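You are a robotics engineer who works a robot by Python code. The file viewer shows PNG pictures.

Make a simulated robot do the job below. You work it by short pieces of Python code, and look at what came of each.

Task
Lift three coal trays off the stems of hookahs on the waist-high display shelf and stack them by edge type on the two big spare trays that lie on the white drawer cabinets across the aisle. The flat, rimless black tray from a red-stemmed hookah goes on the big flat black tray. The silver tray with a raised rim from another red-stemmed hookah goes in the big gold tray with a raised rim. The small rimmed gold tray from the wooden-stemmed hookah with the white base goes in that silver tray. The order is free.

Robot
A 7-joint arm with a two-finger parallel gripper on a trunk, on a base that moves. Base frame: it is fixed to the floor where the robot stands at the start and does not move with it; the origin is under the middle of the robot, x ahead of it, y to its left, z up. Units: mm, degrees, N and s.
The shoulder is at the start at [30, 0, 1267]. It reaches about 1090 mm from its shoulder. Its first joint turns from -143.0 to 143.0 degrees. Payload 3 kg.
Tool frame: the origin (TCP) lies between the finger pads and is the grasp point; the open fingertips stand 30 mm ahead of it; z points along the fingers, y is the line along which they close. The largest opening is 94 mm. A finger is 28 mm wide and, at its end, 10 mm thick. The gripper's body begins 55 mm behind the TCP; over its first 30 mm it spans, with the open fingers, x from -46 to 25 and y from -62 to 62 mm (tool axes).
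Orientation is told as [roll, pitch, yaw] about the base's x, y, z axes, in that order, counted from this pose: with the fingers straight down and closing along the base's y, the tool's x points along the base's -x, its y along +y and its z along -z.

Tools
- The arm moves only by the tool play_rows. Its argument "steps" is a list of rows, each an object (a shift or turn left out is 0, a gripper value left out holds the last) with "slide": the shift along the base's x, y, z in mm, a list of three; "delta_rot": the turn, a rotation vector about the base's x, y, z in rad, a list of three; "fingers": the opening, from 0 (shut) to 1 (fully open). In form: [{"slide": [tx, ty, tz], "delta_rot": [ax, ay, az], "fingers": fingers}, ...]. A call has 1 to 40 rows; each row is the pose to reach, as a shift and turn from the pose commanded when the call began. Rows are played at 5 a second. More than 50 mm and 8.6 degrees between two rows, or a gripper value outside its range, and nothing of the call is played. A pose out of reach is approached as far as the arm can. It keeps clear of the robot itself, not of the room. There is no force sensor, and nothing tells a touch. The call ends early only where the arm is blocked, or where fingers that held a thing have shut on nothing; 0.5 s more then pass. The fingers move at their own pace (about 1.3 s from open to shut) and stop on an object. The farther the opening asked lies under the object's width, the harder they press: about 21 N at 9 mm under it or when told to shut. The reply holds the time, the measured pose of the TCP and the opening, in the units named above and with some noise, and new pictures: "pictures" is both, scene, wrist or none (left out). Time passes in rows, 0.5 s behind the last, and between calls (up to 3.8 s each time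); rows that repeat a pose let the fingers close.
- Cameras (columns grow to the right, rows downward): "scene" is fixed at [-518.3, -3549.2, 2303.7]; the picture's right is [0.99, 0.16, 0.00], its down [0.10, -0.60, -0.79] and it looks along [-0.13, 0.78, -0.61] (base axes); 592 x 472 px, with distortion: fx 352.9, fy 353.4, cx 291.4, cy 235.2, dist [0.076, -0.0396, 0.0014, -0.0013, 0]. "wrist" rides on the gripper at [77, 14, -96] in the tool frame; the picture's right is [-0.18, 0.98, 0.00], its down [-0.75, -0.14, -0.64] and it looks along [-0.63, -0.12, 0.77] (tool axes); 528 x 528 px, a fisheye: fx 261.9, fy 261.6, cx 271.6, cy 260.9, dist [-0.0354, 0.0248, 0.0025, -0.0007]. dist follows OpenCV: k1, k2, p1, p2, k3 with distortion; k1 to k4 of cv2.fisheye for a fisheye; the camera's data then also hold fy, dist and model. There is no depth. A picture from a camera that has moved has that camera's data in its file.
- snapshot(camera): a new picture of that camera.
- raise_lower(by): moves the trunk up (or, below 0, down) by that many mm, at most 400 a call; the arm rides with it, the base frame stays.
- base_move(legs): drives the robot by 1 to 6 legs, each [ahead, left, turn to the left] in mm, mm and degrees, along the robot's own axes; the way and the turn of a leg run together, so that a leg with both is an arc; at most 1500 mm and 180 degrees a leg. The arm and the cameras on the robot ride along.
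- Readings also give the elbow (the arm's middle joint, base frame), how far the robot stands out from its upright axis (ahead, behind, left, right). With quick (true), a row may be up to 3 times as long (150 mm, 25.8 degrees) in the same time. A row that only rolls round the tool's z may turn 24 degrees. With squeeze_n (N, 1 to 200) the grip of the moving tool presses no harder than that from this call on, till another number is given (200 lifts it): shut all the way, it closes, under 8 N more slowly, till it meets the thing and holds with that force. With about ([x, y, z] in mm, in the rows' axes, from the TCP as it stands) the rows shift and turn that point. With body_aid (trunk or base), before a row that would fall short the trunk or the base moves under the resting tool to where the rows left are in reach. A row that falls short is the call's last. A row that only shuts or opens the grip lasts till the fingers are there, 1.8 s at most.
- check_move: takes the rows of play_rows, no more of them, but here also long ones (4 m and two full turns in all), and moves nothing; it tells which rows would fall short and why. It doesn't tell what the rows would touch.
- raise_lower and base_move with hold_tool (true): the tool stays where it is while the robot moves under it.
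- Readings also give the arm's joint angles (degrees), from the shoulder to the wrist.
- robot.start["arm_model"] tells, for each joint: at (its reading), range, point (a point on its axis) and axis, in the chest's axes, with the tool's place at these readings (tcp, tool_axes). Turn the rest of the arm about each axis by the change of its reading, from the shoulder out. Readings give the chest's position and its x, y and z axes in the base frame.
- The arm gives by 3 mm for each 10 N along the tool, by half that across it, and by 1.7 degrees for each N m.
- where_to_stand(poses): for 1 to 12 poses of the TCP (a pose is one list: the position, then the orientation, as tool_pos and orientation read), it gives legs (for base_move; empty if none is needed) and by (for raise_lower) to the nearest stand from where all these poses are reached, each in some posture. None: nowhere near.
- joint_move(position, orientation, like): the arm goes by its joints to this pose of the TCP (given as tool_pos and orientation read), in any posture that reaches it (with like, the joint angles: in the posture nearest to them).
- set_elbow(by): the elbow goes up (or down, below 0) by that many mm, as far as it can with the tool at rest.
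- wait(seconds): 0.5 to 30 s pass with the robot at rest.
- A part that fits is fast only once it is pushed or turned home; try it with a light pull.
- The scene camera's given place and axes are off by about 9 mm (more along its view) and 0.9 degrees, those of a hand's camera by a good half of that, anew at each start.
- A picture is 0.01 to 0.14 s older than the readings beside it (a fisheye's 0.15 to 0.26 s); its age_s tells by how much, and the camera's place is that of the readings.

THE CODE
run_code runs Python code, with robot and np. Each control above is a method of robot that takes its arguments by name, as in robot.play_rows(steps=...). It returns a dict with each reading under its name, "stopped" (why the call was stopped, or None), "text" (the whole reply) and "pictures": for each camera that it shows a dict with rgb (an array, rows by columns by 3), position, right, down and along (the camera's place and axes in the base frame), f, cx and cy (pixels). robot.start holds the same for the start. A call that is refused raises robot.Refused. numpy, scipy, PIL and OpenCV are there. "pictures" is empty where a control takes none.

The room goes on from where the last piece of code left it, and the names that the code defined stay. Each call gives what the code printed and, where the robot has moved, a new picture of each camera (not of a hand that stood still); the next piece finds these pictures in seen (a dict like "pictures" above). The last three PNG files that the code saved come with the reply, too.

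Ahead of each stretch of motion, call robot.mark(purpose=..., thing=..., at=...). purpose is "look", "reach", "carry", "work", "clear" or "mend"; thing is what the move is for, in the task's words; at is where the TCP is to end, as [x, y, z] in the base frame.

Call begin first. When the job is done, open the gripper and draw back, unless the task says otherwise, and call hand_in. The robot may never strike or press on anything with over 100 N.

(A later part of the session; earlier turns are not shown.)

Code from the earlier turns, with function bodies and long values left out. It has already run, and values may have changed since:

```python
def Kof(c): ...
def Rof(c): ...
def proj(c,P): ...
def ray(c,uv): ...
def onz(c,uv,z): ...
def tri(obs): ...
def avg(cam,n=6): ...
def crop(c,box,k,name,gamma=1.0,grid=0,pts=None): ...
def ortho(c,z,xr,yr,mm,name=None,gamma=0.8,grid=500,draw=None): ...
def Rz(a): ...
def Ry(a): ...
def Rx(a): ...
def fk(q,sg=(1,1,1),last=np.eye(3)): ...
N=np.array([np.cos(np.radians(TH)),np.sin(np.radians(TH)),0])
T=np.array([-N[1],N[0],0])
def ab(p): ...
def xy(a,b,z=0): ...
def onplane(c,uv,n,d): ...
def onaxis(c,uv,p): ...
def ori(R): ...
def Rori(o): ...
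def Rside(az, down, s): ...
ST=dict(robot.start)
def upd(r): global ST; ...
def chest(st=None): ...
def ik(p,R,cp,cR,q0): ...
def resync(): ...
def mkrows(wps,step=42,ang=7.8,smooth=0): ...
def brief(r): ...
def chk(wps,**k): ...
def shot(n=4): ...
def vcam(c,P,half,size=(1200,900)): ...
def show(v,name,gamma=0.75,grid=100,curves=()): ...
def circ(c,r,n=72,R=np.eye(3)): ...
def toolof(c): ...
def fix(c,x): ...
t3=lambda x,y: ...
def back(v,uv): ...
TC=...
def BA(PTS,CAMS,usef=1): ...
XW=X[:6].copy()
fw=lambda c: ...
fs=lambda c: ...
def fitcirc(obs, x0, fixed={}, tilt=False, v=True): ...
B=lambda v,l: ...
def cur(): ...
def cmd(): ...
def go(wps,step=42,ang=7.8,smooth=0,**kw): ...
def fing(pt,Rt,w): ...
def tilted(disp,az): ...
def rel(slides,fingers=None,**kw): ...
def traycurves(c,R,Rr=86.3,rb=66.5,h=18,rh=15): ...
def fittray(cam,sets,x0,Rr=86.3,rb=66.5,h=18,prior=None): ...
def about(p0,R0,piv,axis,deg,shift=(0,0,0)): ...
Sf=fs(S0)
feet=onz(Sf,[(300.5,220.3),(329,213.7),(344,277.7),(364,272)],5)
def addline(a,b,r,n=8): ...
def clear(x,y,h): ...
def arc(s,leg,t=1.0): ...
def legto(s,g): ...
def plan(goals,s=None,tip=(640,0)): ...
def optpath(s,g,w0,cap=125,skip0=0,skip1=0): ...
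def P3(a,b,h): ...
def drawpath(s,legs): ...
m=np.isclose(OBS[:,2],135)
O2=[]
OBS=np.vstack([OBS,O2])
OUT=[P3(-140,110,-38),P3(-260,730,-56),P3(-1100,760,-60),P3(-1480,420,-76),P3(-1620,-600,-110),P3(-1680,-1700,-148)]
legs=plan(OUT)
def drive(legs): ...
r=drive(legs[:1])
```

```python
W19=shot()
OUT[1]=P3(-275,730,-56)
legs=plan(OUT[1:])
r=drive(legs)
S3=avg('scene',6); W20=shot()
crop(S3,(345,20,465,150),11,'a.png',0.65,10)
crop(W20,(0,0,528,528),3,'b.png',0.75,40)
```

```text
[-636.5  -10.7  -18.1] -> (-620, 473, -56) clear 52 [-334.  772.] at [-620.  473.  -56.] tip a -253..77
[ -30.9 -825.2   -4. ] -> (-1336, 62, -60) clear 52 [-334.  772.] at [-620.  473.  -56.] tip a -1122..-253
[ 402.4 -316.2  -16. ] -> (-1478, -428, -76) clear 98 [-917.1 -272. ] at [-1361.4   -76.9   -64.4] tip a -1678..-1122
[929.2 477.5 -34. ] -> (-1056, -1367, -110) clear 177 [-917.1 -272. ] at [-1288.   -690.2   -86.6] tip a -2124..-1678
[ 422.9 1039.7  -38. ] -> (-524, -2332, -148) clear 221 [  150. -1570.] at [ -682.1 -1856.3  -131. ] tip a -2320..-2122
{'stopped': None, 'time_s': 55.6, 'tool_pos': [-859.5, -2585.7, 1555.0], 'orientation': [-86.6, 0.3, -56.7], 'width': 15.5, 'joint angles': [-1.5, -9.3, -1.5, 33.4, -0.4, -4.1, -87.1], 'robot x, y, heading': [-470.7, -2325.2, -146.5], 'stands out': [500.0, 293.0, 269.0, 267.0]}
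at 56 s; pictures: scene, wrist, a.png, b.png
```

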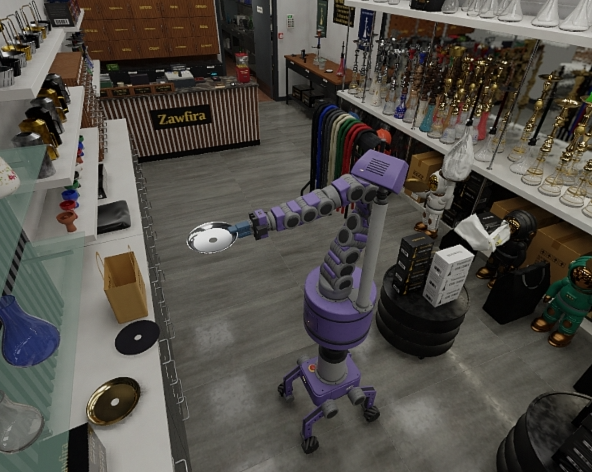

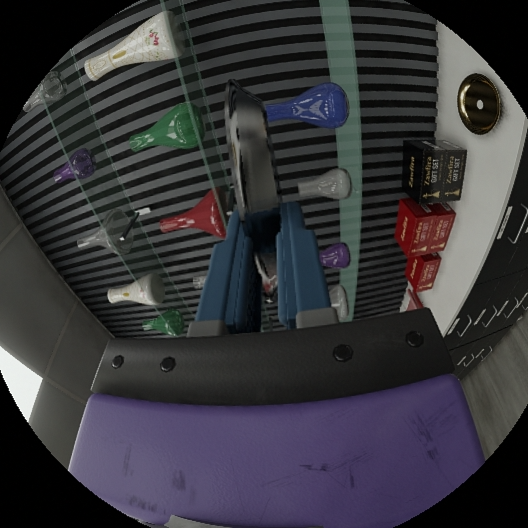

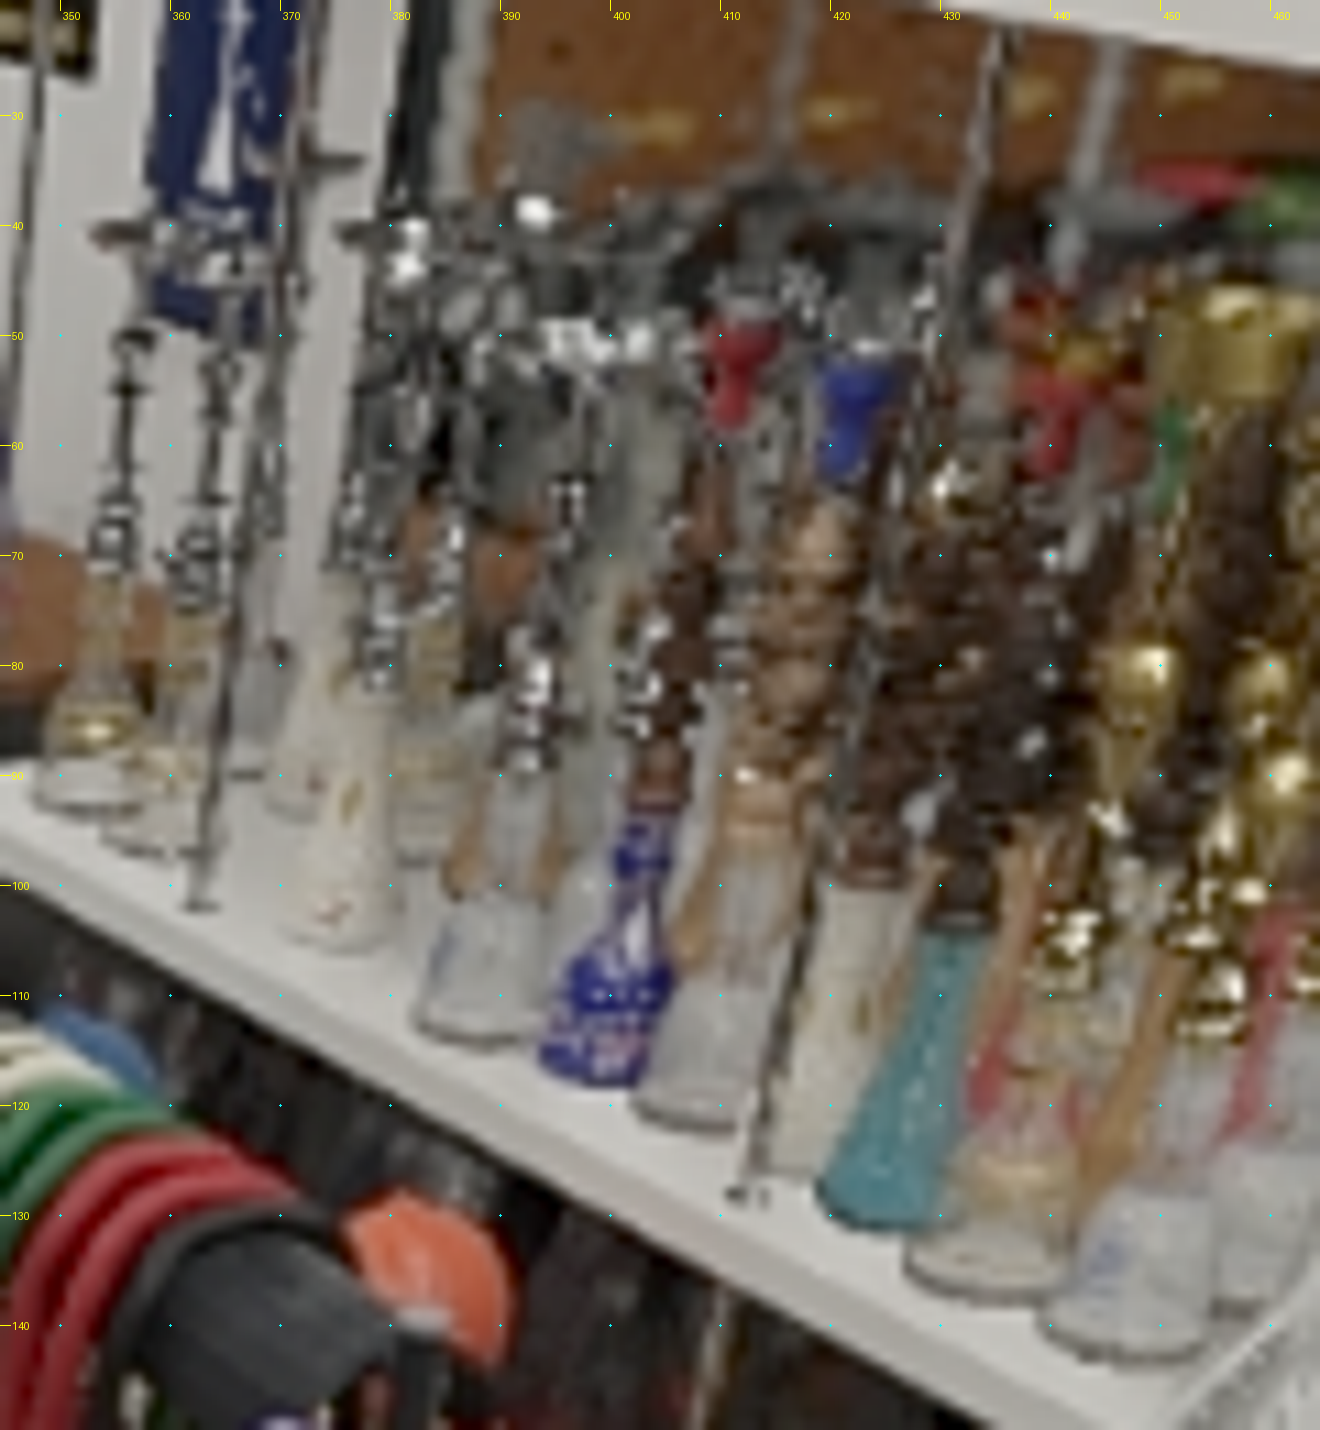

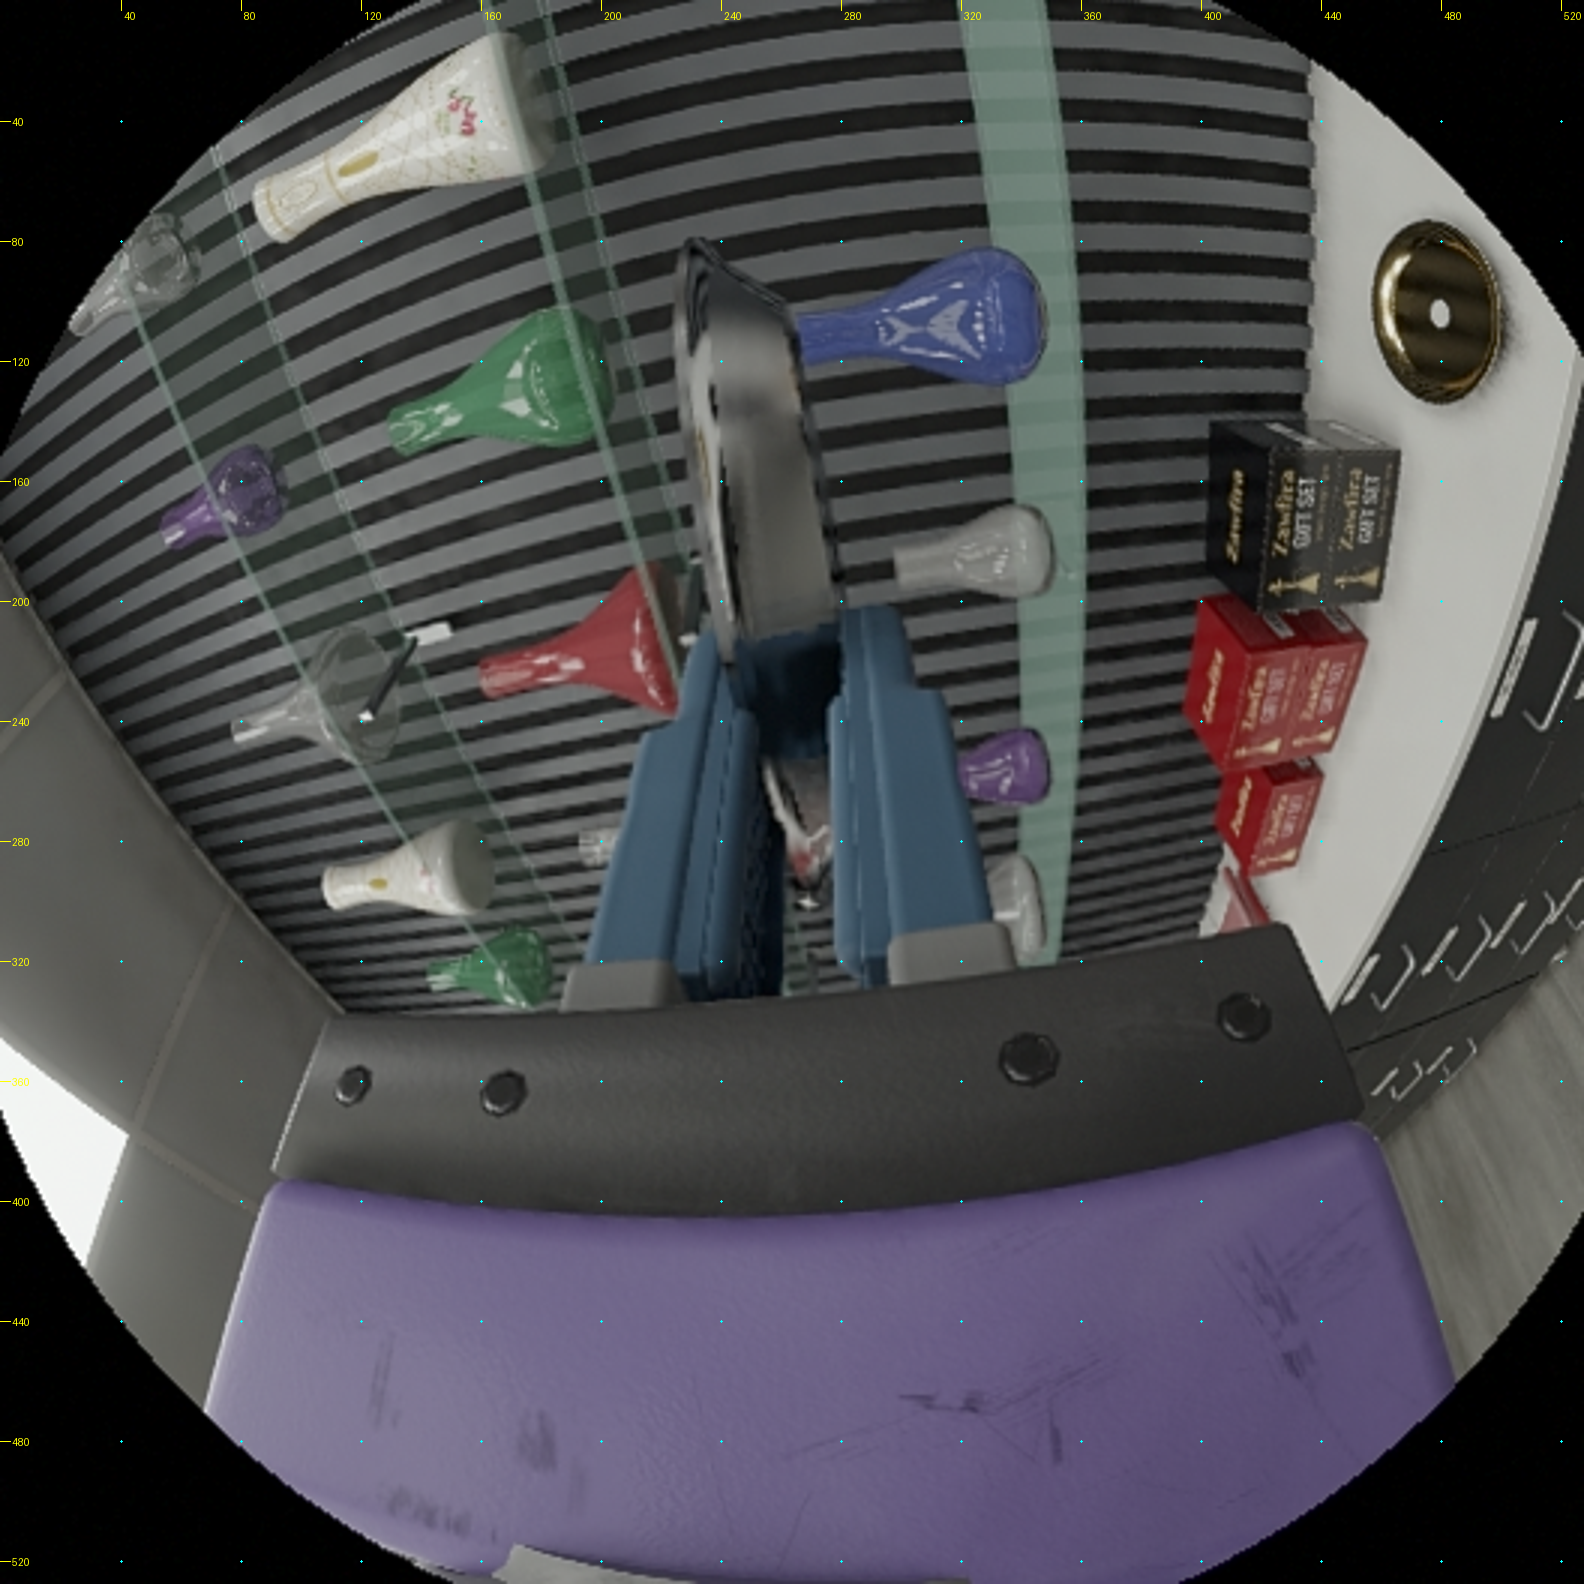

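```python
c20=fw(W20); S3f=fs(S3)
gp,res_=tri([(c20,t3(1440,313)),(S3f,(114.5,401.3))]); print(gp,ab(gp),res_)
print('box corner',tri([(c20,t3(1400,449)),(S3f,(105,447))]),ab(tri([(c20,t3(1210,421)),(S3f,(68.7,429.8))])[0]),ab(tri([(c20,t3(1270,450)),(S3f,(87,422.3))])[0]))
def line2(o1,o2):
    A=[];b=[]
    for c,uv in(o1,o2):
        r=ab(ray(c,uv)[0]);o=ab(c['position']); n=np.array([r[2],-r[0]]);A.append(n);b.append(n@o[[0,2]])
    return np.linalg.solve(A,b)
print('low glass front (a,z)',line2((c20,(359,90)),(S3f,(72,400))))
print('mid glass front',line2((c20,(180,70)),(S3f,(43,170))))
print('cab edge',line2((c20,(522,140)),(S3f,(170,450))))
print(ab(c20['position']),ab(S3f['position']),ab(np.r_[ST['robot x, y, heading'][:2],0]))
pt,Rt=toolof(W20)
def held(pt,Rt,cl,tilt=(0,0)):
    # tray frame from tool frame: normal = -y
    Rl=Rx(tilt[0])@Rz(tilt[1])@np.array([[1,0,0],[0,0,-1],[0,1,0.]]); return pt+Rt@cl,Rt@Rl
cH,RH=held(pt,Rt,np.array([0,-9.5,80.]))
show(vcam(S3f,cH,170,(1400,800)),'a.png',curves=[circ(cH,86.3,90,RH),circ(cH-14.7*RH[:,2],15,24,RH),fing(pt,Rt,15.5)])
VH=vcam(c20,cH-30*Rt[:,2],125,(1600,700)); show(VH,'b.png',curves=traycurves(cH,RH))
VG=vcam(c20,gp,140,(1200,900)); show(VG,'c.png')
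```

```text
[-1342.3 -2890.4   863.3] [-2670.1 -1739.9   863.3] [6.9 6.9]
box corner (array([-1280.7, -3053.9,   867.8]), array([6.3, 6.3])) [-2766.5 -1912.5  1085.7] [-2707.2 -1913.   1059.8]
low glass front (a,z) [-2680.5  1282.7]
mid glass front [-2660.3  1708.7]
cab edge [-2499.5   826. ]
[-2002.  -1656.7  1545.1] [-2315.  -2726.2  2298.9] [-1631.3 -1722.4     0. ]
at 56 s; pictures: a.png, b.png, c.png
```

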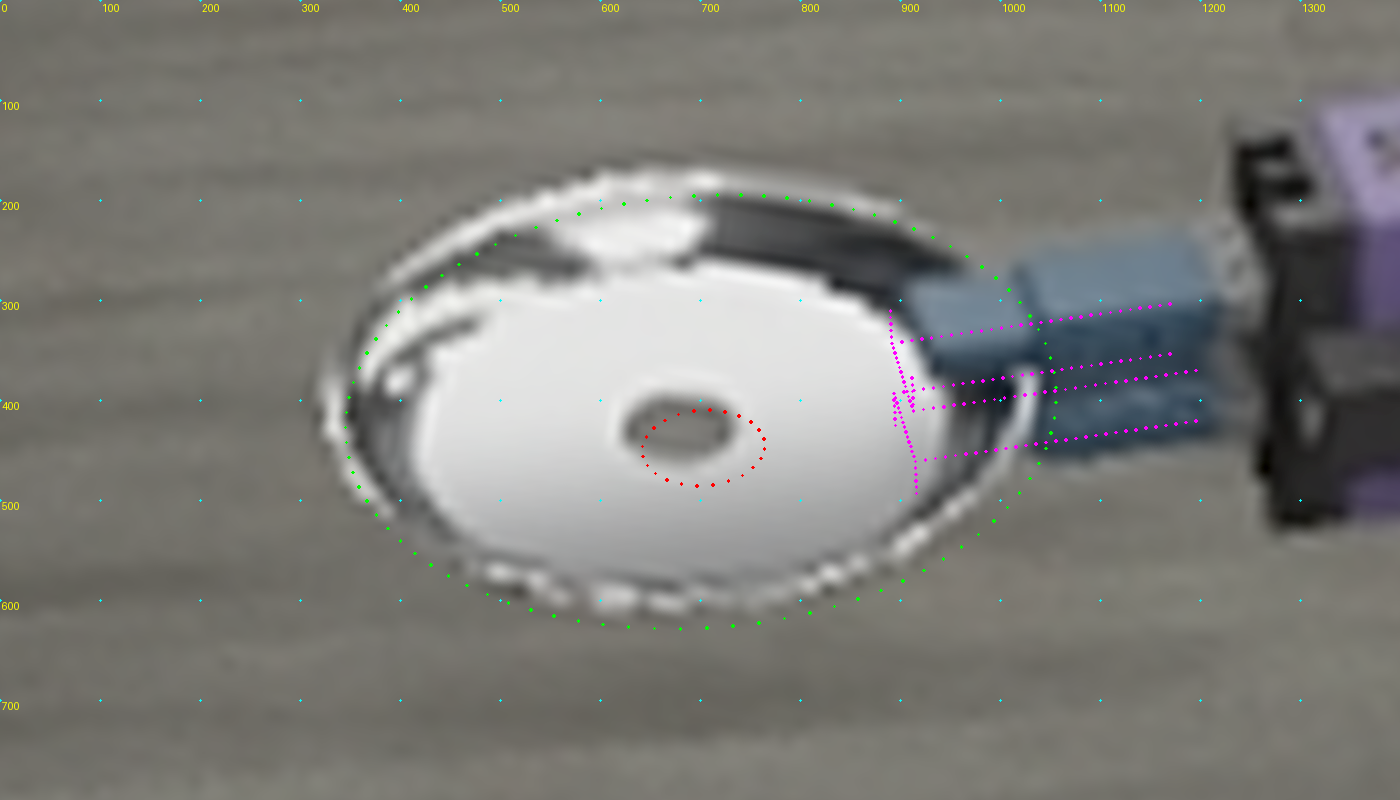

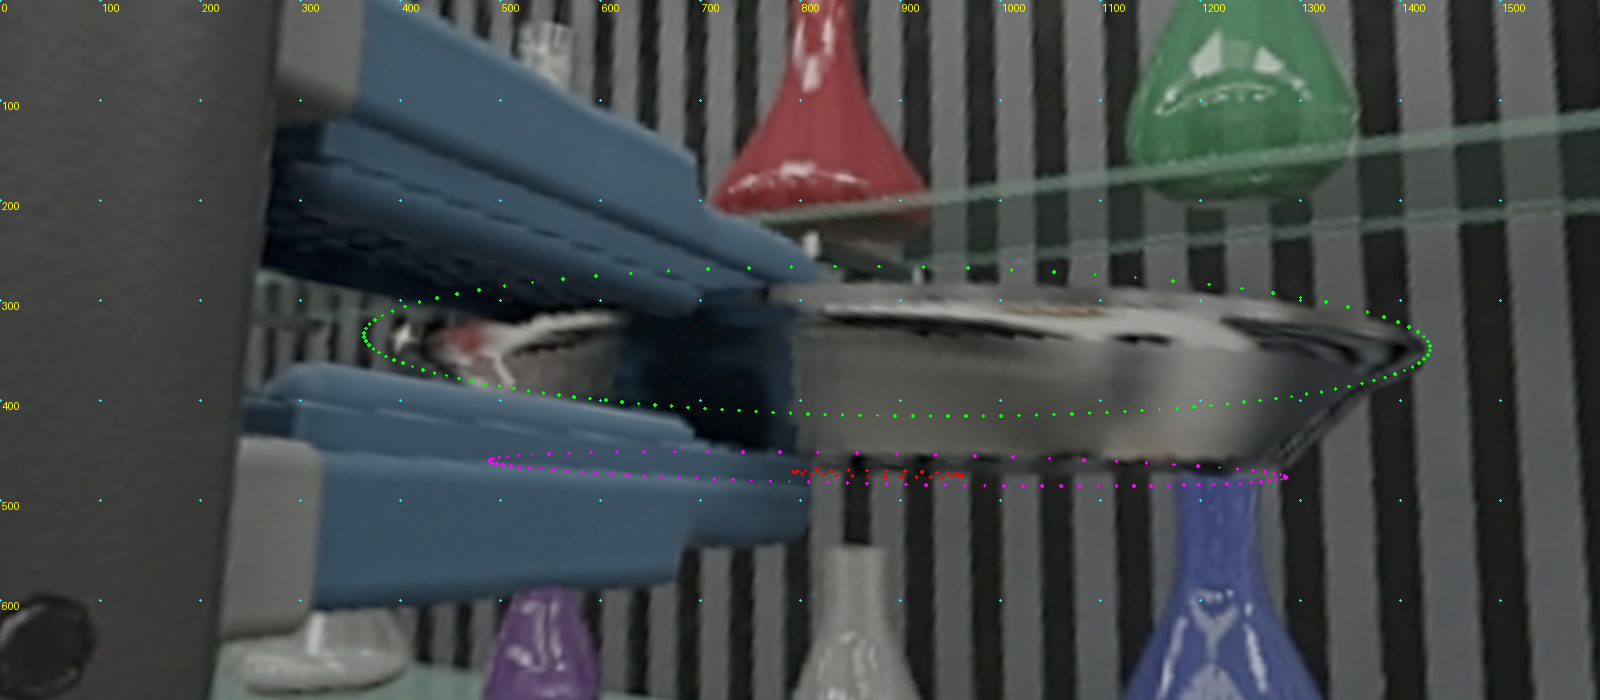

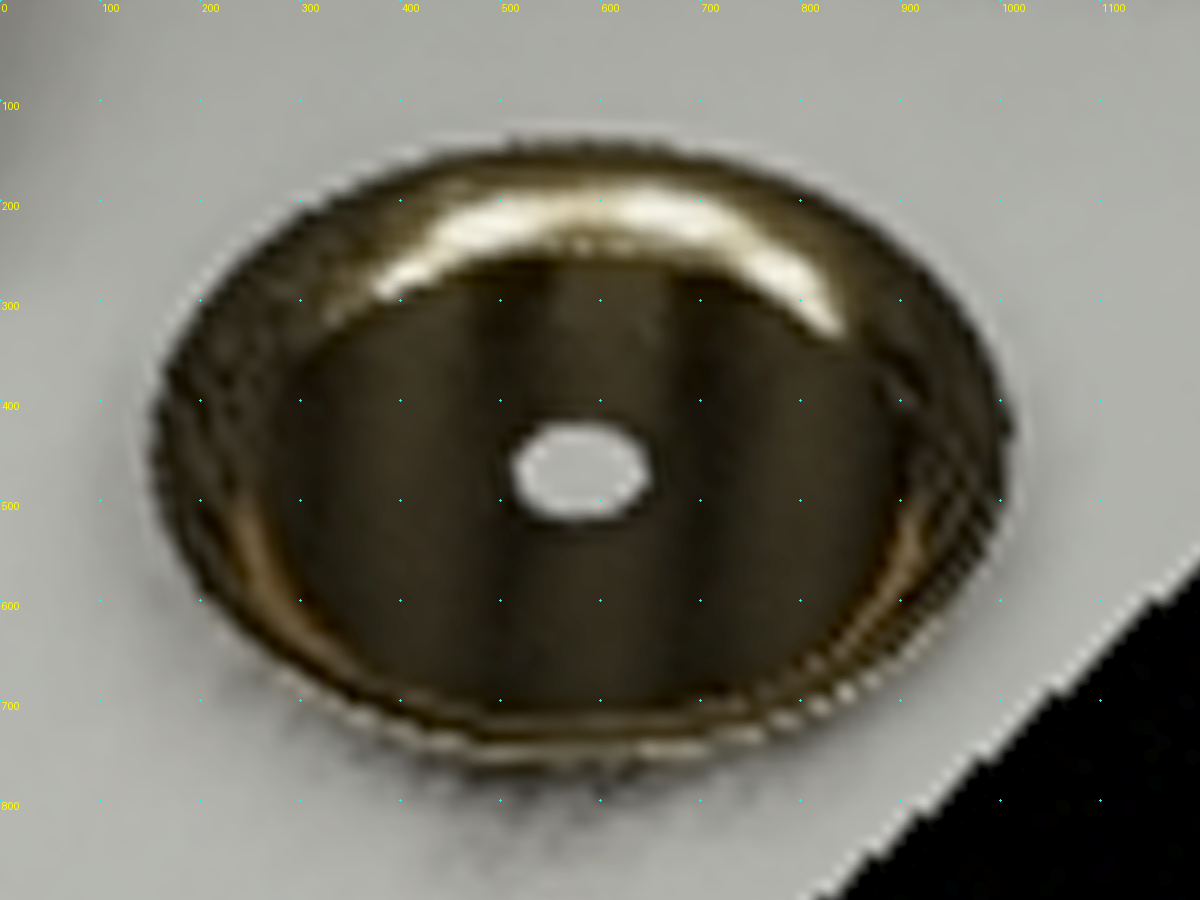

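```python
tc=fix(TC,XW); print('rail corners',onplane(tc,[(110,338),(428,308)],np.array([0,0,1.]),-55))
legs=plan([P3(-1785,-1745,-148)]); r=drive(legs)
AZ=-148.
p0,R0=cur(); print(ab(p0))
wp=[(xy(-2340,-1745,1440),Rside(AZ,5,-1)),(xy(-2415,-1745,1310),Rside(AZ,7,-1)),(xy(-2450,-1745,1190),Rside(AZ,9,-1)),(xy(-2475,-1745,1080),Rside(AZ,11,-1))]
chk(wp,smooth=1)
r=go(wp,smooth=1,step=38)
W21=shot(); c21=fw(W21)
VG1=vcam(c21,gp,140,(1200,900)); show(VG1,'c.png')
```

```text
rail corners [[ 16.6 -57.6 -55. ]
 [ 15.3  53.9 -55. ]]
[154.   20.8  -1.5] -> (-589, -2426, -148) clear 352 [  150. -1570.] at [ -470.7 -2325.2  -146.5] tip a -2425..-2271
{'stopped': None, 'time_s': 57.4, 'tool_pos': [-987.2, -2676.6, 1556.1], 'orientation': [-86.8, 0.2, -58.2], 'width': 15.5, 'joint angles': [-1.5, -9.3, -1.5, 33.4, -0.4, -4.1, -87.2], 'robot x, y, heading': [-593.2, -2420.9, -148.2], 'stands out': [500.0, 300.0, 271.0, 265.0]}
[-2255.5 -1749.   1553.9]
13 every row is in reach
{'stopped': None, 'time_s': 60.7, 'tool_pos': [-1172.7, -2790.5, 1081.4], 'orientation': [-79.0, 0.0, -57.9], 'width': 15.2, 'joint angles': [-0.2, 16.4, -1.9, 32.7, 2.3, -26.3, -87.5], 'robot x, y, heading': [-593.2, -2420.9, -148.2], 'stands out': [720.0, 299.0, 271.0, 265.0]}
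  err [ 2.8 -0.2 -1.4] [ 0.  -0.   0.1]
at 61 s; pictures: scene, wrist, c.png
```

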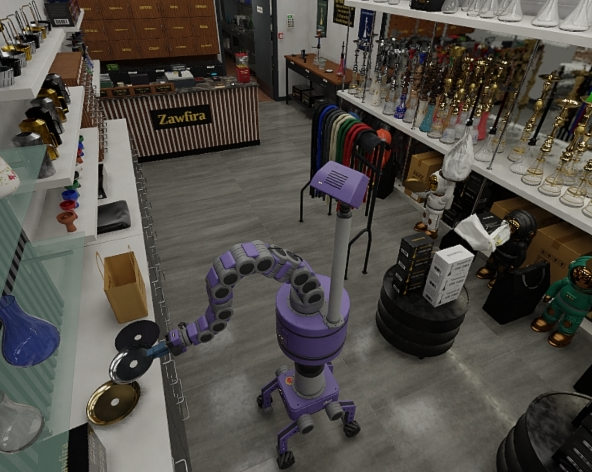

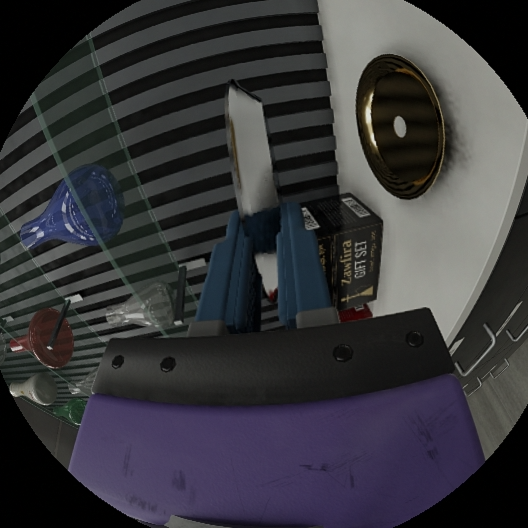

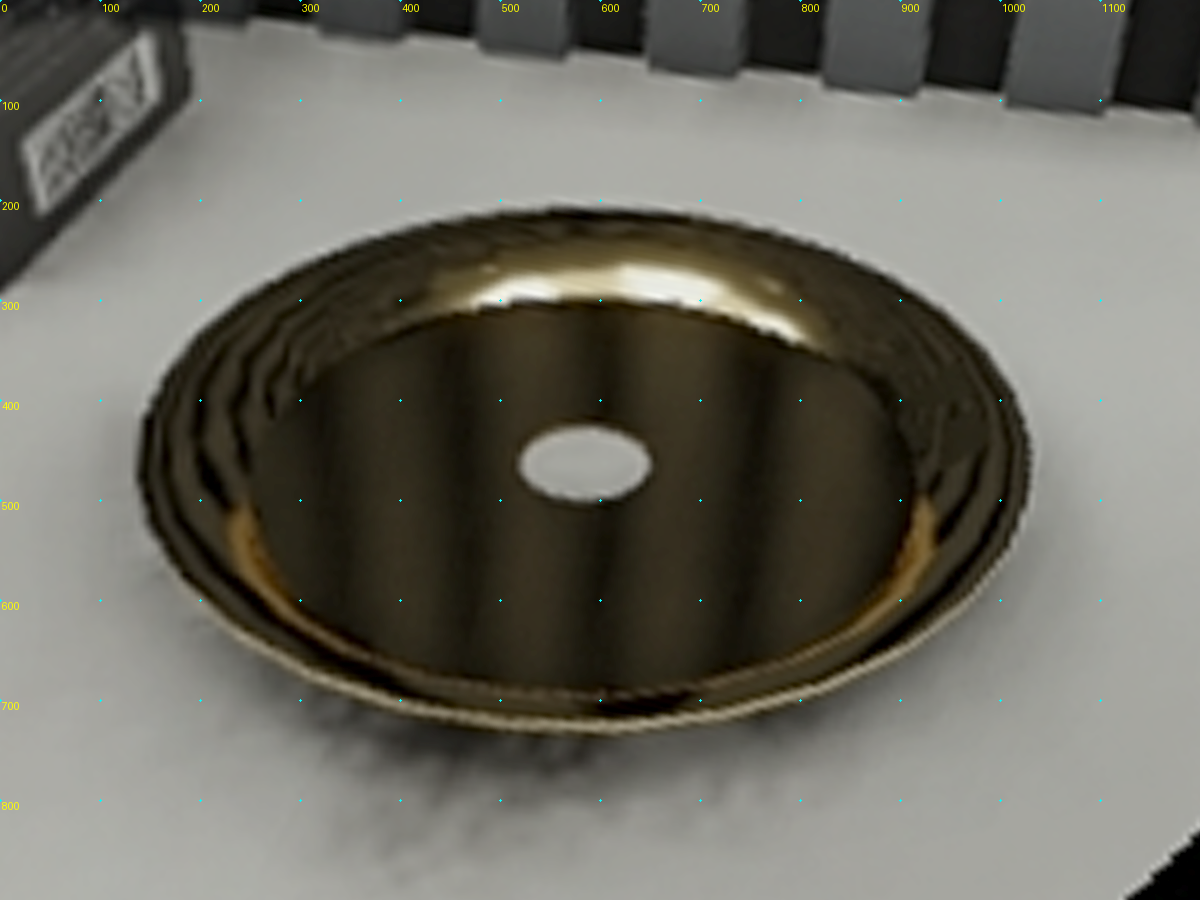

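```python
g20=B(VG,[(150,450),(1013,430),(580,138),(560,765),(290,220),(860,215),(260,655),(900,645),(400,160),(750,165),(960,310),(195,320)])
g21=B(VG1,[(137,460),(1034,460),(580,206),(590,737),(300,265),(860,262),(230,635),(930,635),(420,222),(740,220),(960,332),(190,342),(400,714),(780,708)])
xg=fitcirc([(c20,g20),(c21,g21)],[*gp[:2],875,102])
print(tri([(c20,back(VG,(581,470))),(c21,back(VG1,(585,462)))]),tri([(S3f,(114.5,401.3)),(c21,back(VG1,(585,462)))]))
ga=ab(xg[:3]); print(ga)
r=go([(xy(ga[0]+150,ga[1],1010),Rside(AZ,13,-1)),(xy(ga[0]+105,ga[1],965),Rside(AZ,14,-1))],smooth=1,step=30)
W22=shot(); c22=fw(W22); S4=fs(avg('scene',4))
VG2=vcam(c22,xg[:3]+[0,0,25],150,(1400,1000)); show(VG2,'c.png',curves=[circ(xg[:3],xg[3],120)])
```

```text
circle [-1335.1 -2888.9   878.1    99.4     0.      0. ] rms px 0.52
(array([-1335.6, -2889.7,   863.2]), array([0.9, 0.9])) (array([-1343.4, -2890.7,   864. ]), array([5.7, 5.7]))
[-2663.2 -1742.4   878.1]
{'stopped': None, 'time_s': 62.3, 'tool_pos': [-1249.6, -2832.4, 966.8], 'orientation': [-75.9, 0.3, -58.2], 'width': 15.2, 'joint angles': [2.7, 23.9, -3.2, 24.5, 3.0, -22.0, -88.6], 'robot x, y, heading': [-593.2, -2420.9, -148.2], 'stands out': [807.0, 299.0, 271.0, 265.0]}
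  err [-2.6  1.9  2.6] [ 0.3  0.1 -0.2]
at 62 s; pictures: scene, wrist, c.png
```

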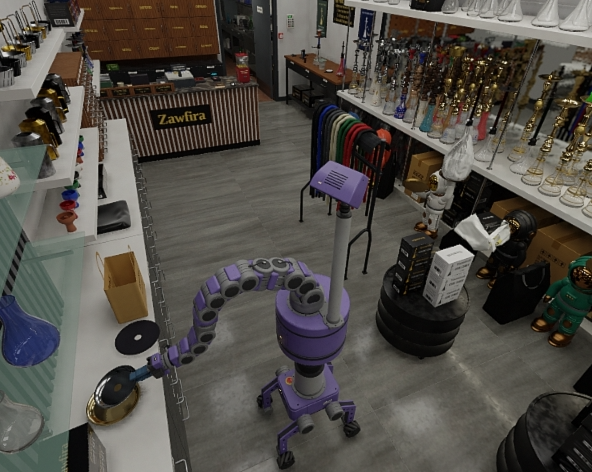

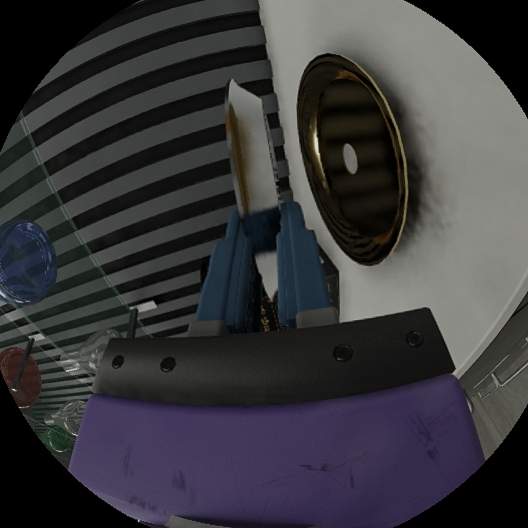

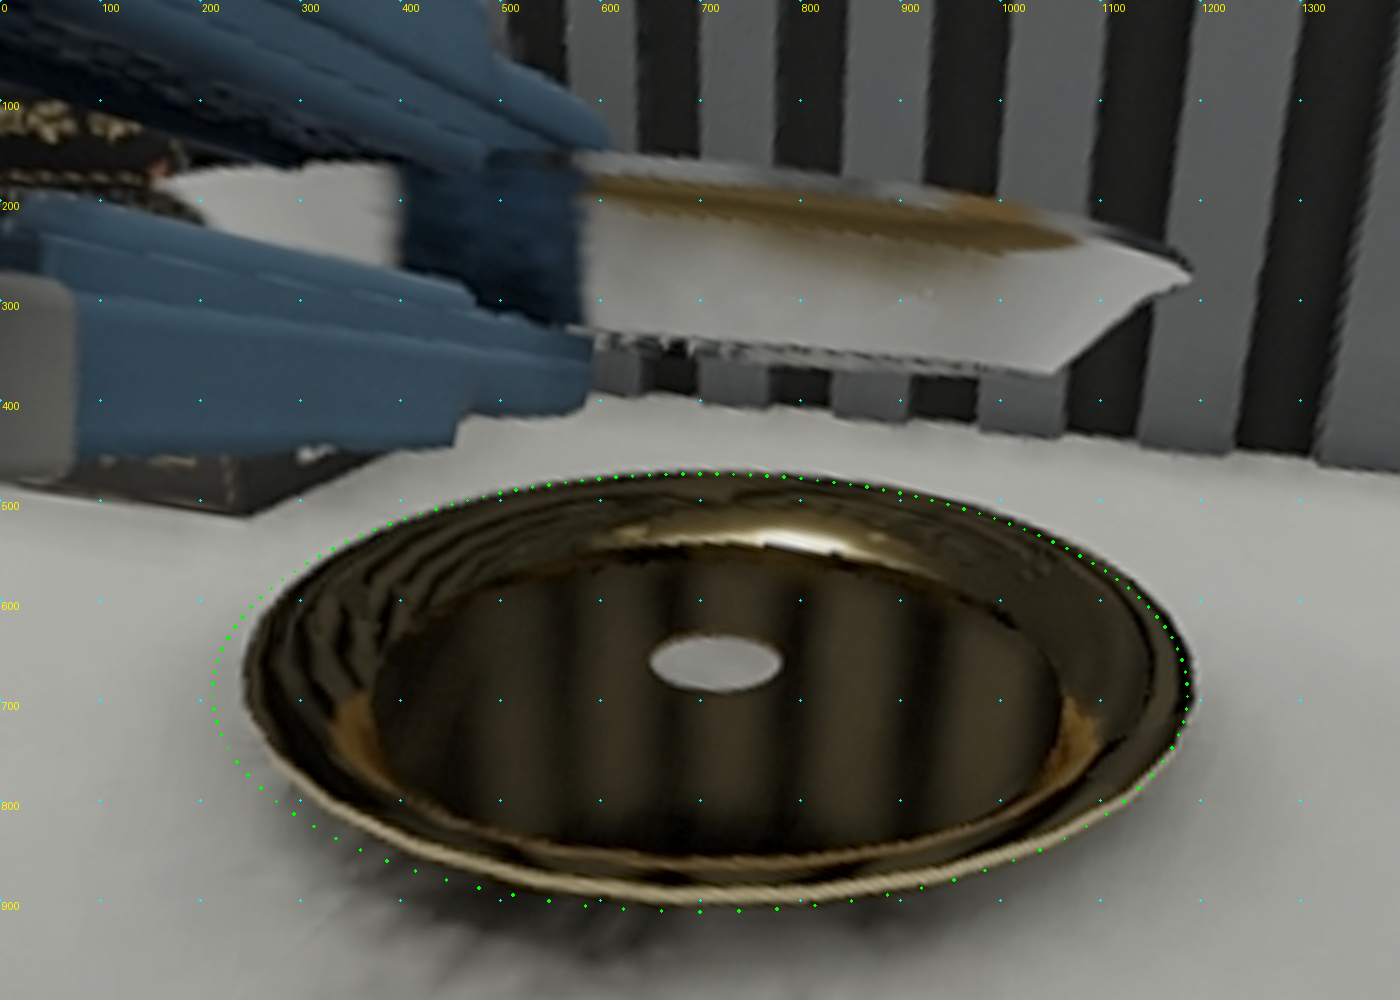

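```python
g22=B(VG2,[(242,680),(1196,685),(720,470),(720,900),(400,508),(1000,514),(320,803),(1120,797),(560,479),(860,481),(1130,580),(290,580),(500,876),(930,875)])
xg3=fitcirc([(c20,g20),(c21,g21),(c22,g22)],xg[:4])
xg2=fitcirc([(c21,g21),(c22,g22)],xg[:4])
xg1=fitcirc([(c22,g22)],xg[:4],fixed={3:100})
print(ab(xg3[:3]),ab(xg2[:3]),ab(xg1[:3]))
print(tri([(c20,back(VG,(581,470))),(c21,back(VG1,(585,462))),(c22,back(VG2,(716,662)))]))
pt,Rt=toolof(W22); cH,RH=held(pt,Rt,np.array([0,-9.5,84.]))
show(vcam(S4,(xg3[:3]+cH)/2,190,(1400,1100)),'a.png',curves=[circ(cH,86.3,90,RH),circ(cH-14.7*RH[:,2],15,24,RH),fing(pt,Rt,15.5),circ(xg3[:3],xg3[3]),circ(xg3[:3]-[0,0,16],15,24)])
print(ab(pt),ab(cH))
```

```text
circle [-1335.8 -2887.7   879.7    98.5     0.      0. ] rms px 1.09
circle [-1336.  -2887.4   879.8    98.3     0.      0. ] rms px 1.21
circle [-1339.8 -2890.7   877.7   100.      0.      0. ] rms px 0.95
[-2663.1 -1741.    879.7] [-2663.  -1740.7   879.8] [-2668.  -1741.5   877.7]
(array([-1338.2, -2890.6,   861.8]), array([2.1, 0.4, 2.4]))
[-2559.4 -1739.4   967.6] [-2643.1 -1739.    956.3]
at 62 s; pictures: a.png
```

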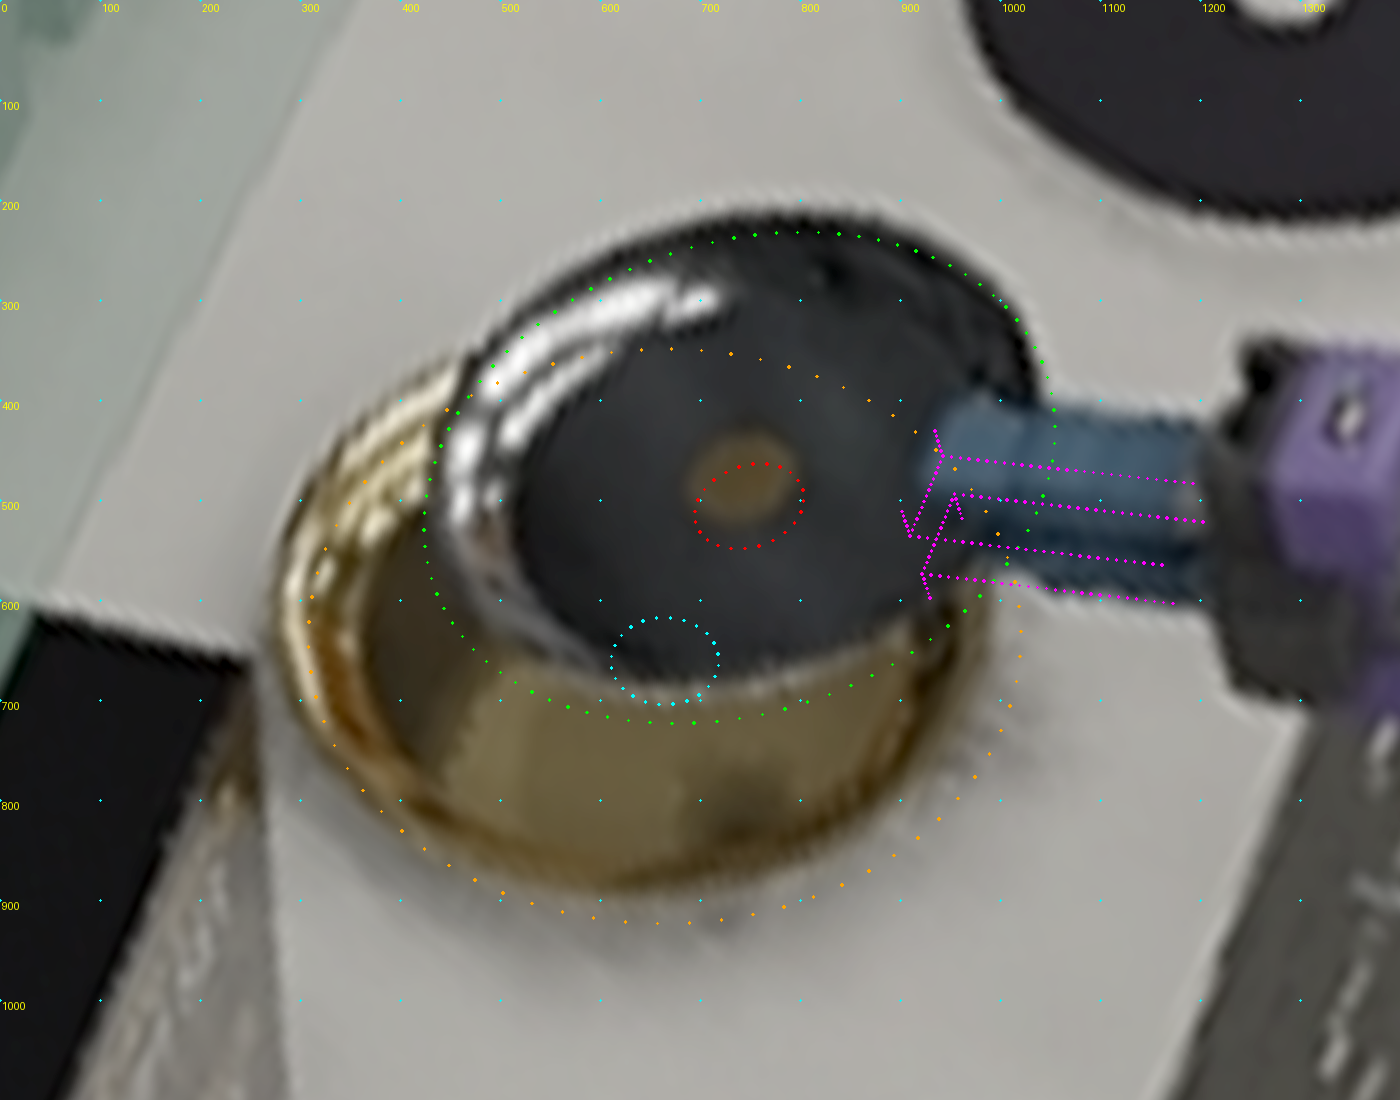

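```python
GA=np.array([-2668.5,-1740.5,879.5])
tp=xy(-2591,GA[1],925)
robot.mark(purpose='carry',thing='silver tray with a raised rim',at=[float(x) for x in tp])
r=go([(tp+[0,0,18]+4*N,Rside(AZ,14,-1),None,16),(tp,Rside(AZ,14,-1),None,7)])
W23=shot(); c23=fw(W23); pt,Rt=toolof(W23); print(ab(pt),ab(ST['tool_pos']))
gc=xy(*GA)
show(vcam(c23,gc+[0,0,15]+20*N,150,(1500,800)),'a.png',curves=[circ(gc-[0,0,1.5],100,120)])
S5=fs(avg('scene',4)); show(vcam(S5,gc,170,(1100,900)),'b.png')
```

```text
{'stopped': None, 'time_s': 64.0, 'tool_pos': [-1276.8, -2848.6, 924.8], 'orientation': [-75.9, -0.3, -58.3], 'width': 15.2, 'joint angles': [3.2, 27.2, -3.1, 20.7, 2.8, -20.2, -89.6], 'robot x, y, heading': [-593.1, -2420.9, -148.2], 'stands out': [840.0, 299.0, 271.0, 265.0]}
  err [ 0.1 -1.4 -1.8] [-0.2 -0.2 -0.2]
[-2591.6 -1741.7   923.2] [-2592.3 -1739.1   924.8]
at 64 s; pictures: scene, wrist, a.png, b.png
```

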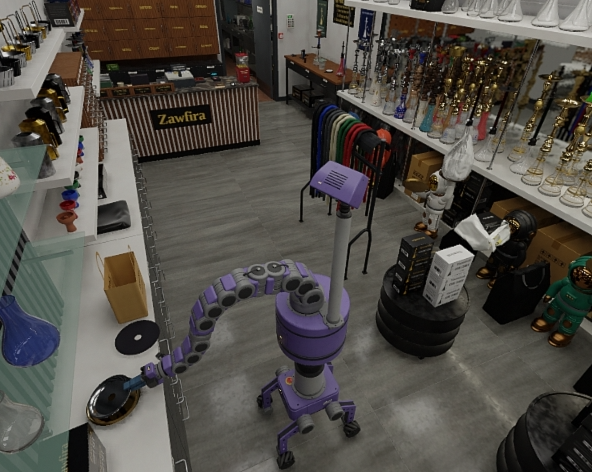

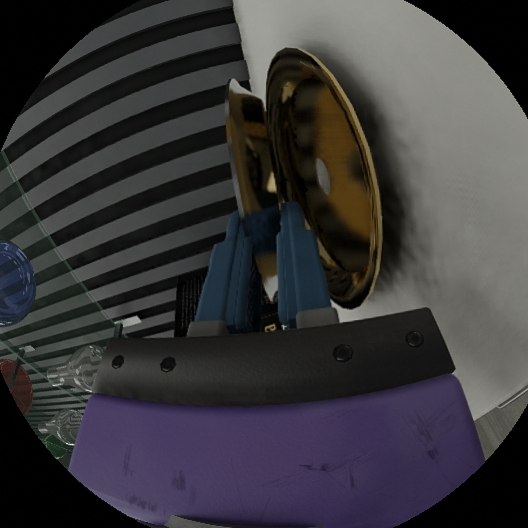

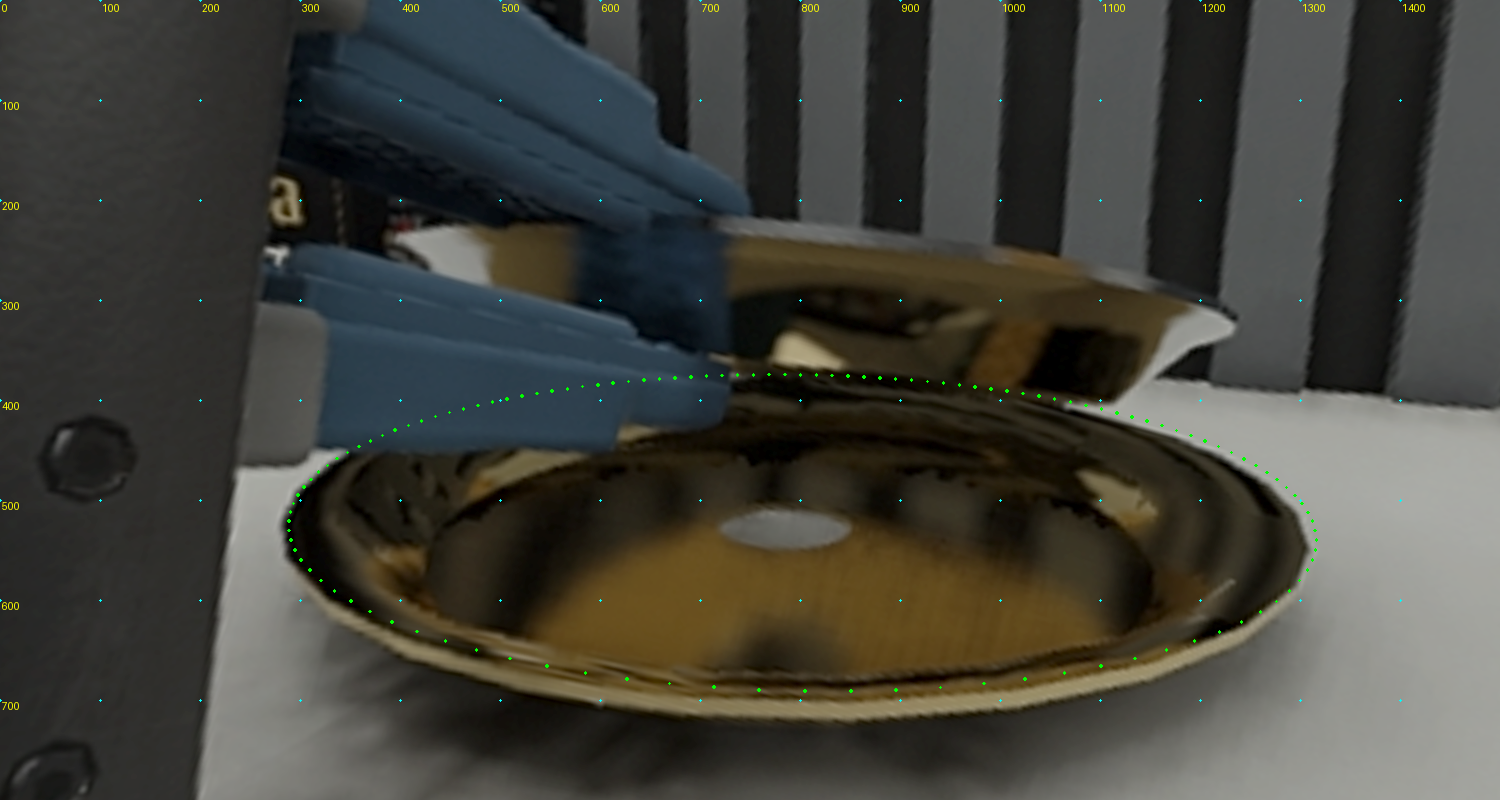

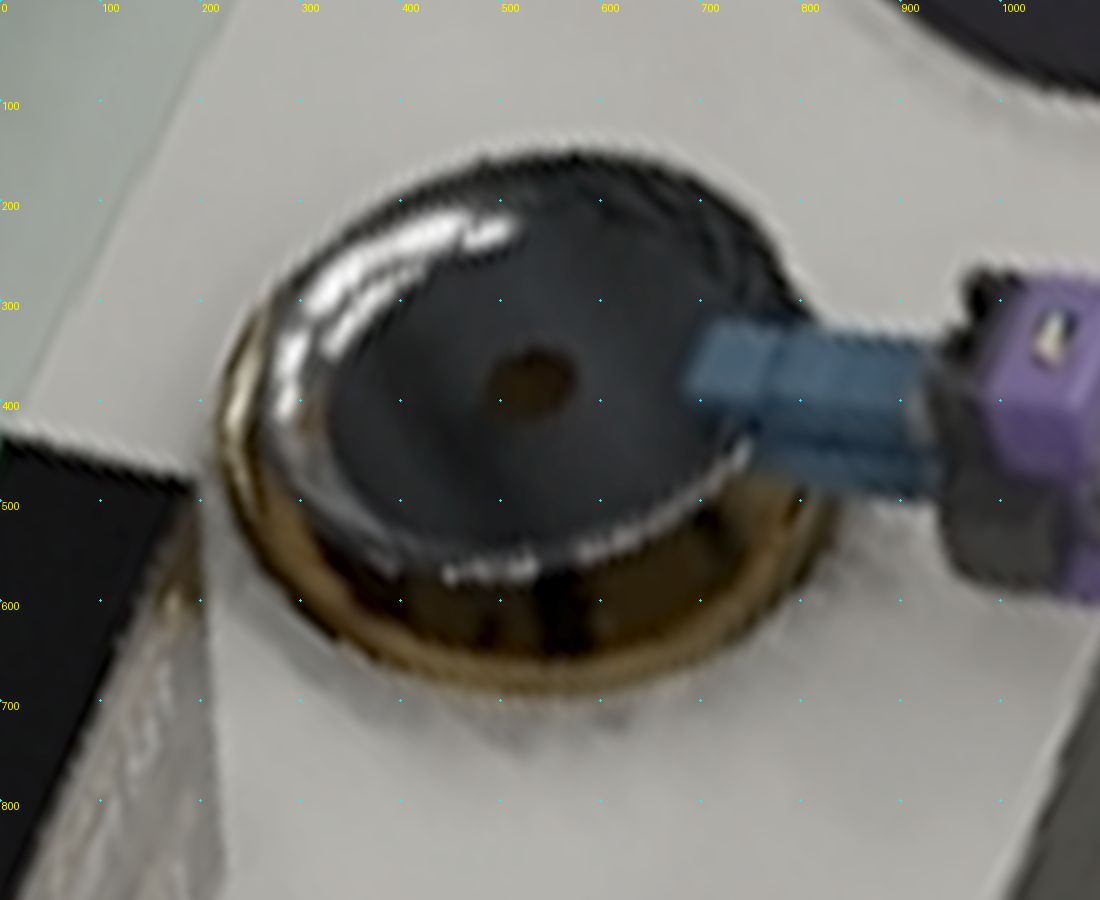

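```python
r=upd(robot.play_rows(steps=[{'slide':[0,0,-3.5]},{'slide':[0,0,-3.5],'fingers':0.28}])); brief(r)
robot.snapshot(camera='wrist');robot.snapshot(camera='wrist')
W24=shot(); c24=fw(W24); pt,Rt=toolof(W24); print(ab(pt),ab(ST['tool_pos']))
V24=vcam(c24,gc+[0,0,15]+20*N,150,(1500,800)); show(V24,'a.png',curves=[circ(gc-[0,0,1.5],100,120)])
S5=fs(avg('scene',4)); show(vcam(S5,gc,170,(1100,900)),'b.png')
```

```text
{'stopped': None, 'time_s': 64.7, 'tool_pos': [-1275.8, -2849.9, 920.0], 'orientation': [-75.9, -0.1, -57.8], 'width': 26.4, 'joint angles': [3.6, 27.4, -3.2, 20.5, 2.2, -20.2, -89.4], 'robot x, y, heading': [-593.1, -2420.9, -148.2], 'stands out': [841.0, 299.0, 271.0, 265.0]}
[-2592.2 -1742.3   919.4] [-2592.2 -1740.8   920. ]
at 65 s; pictures: scene, wrist, a.png, b.png
```

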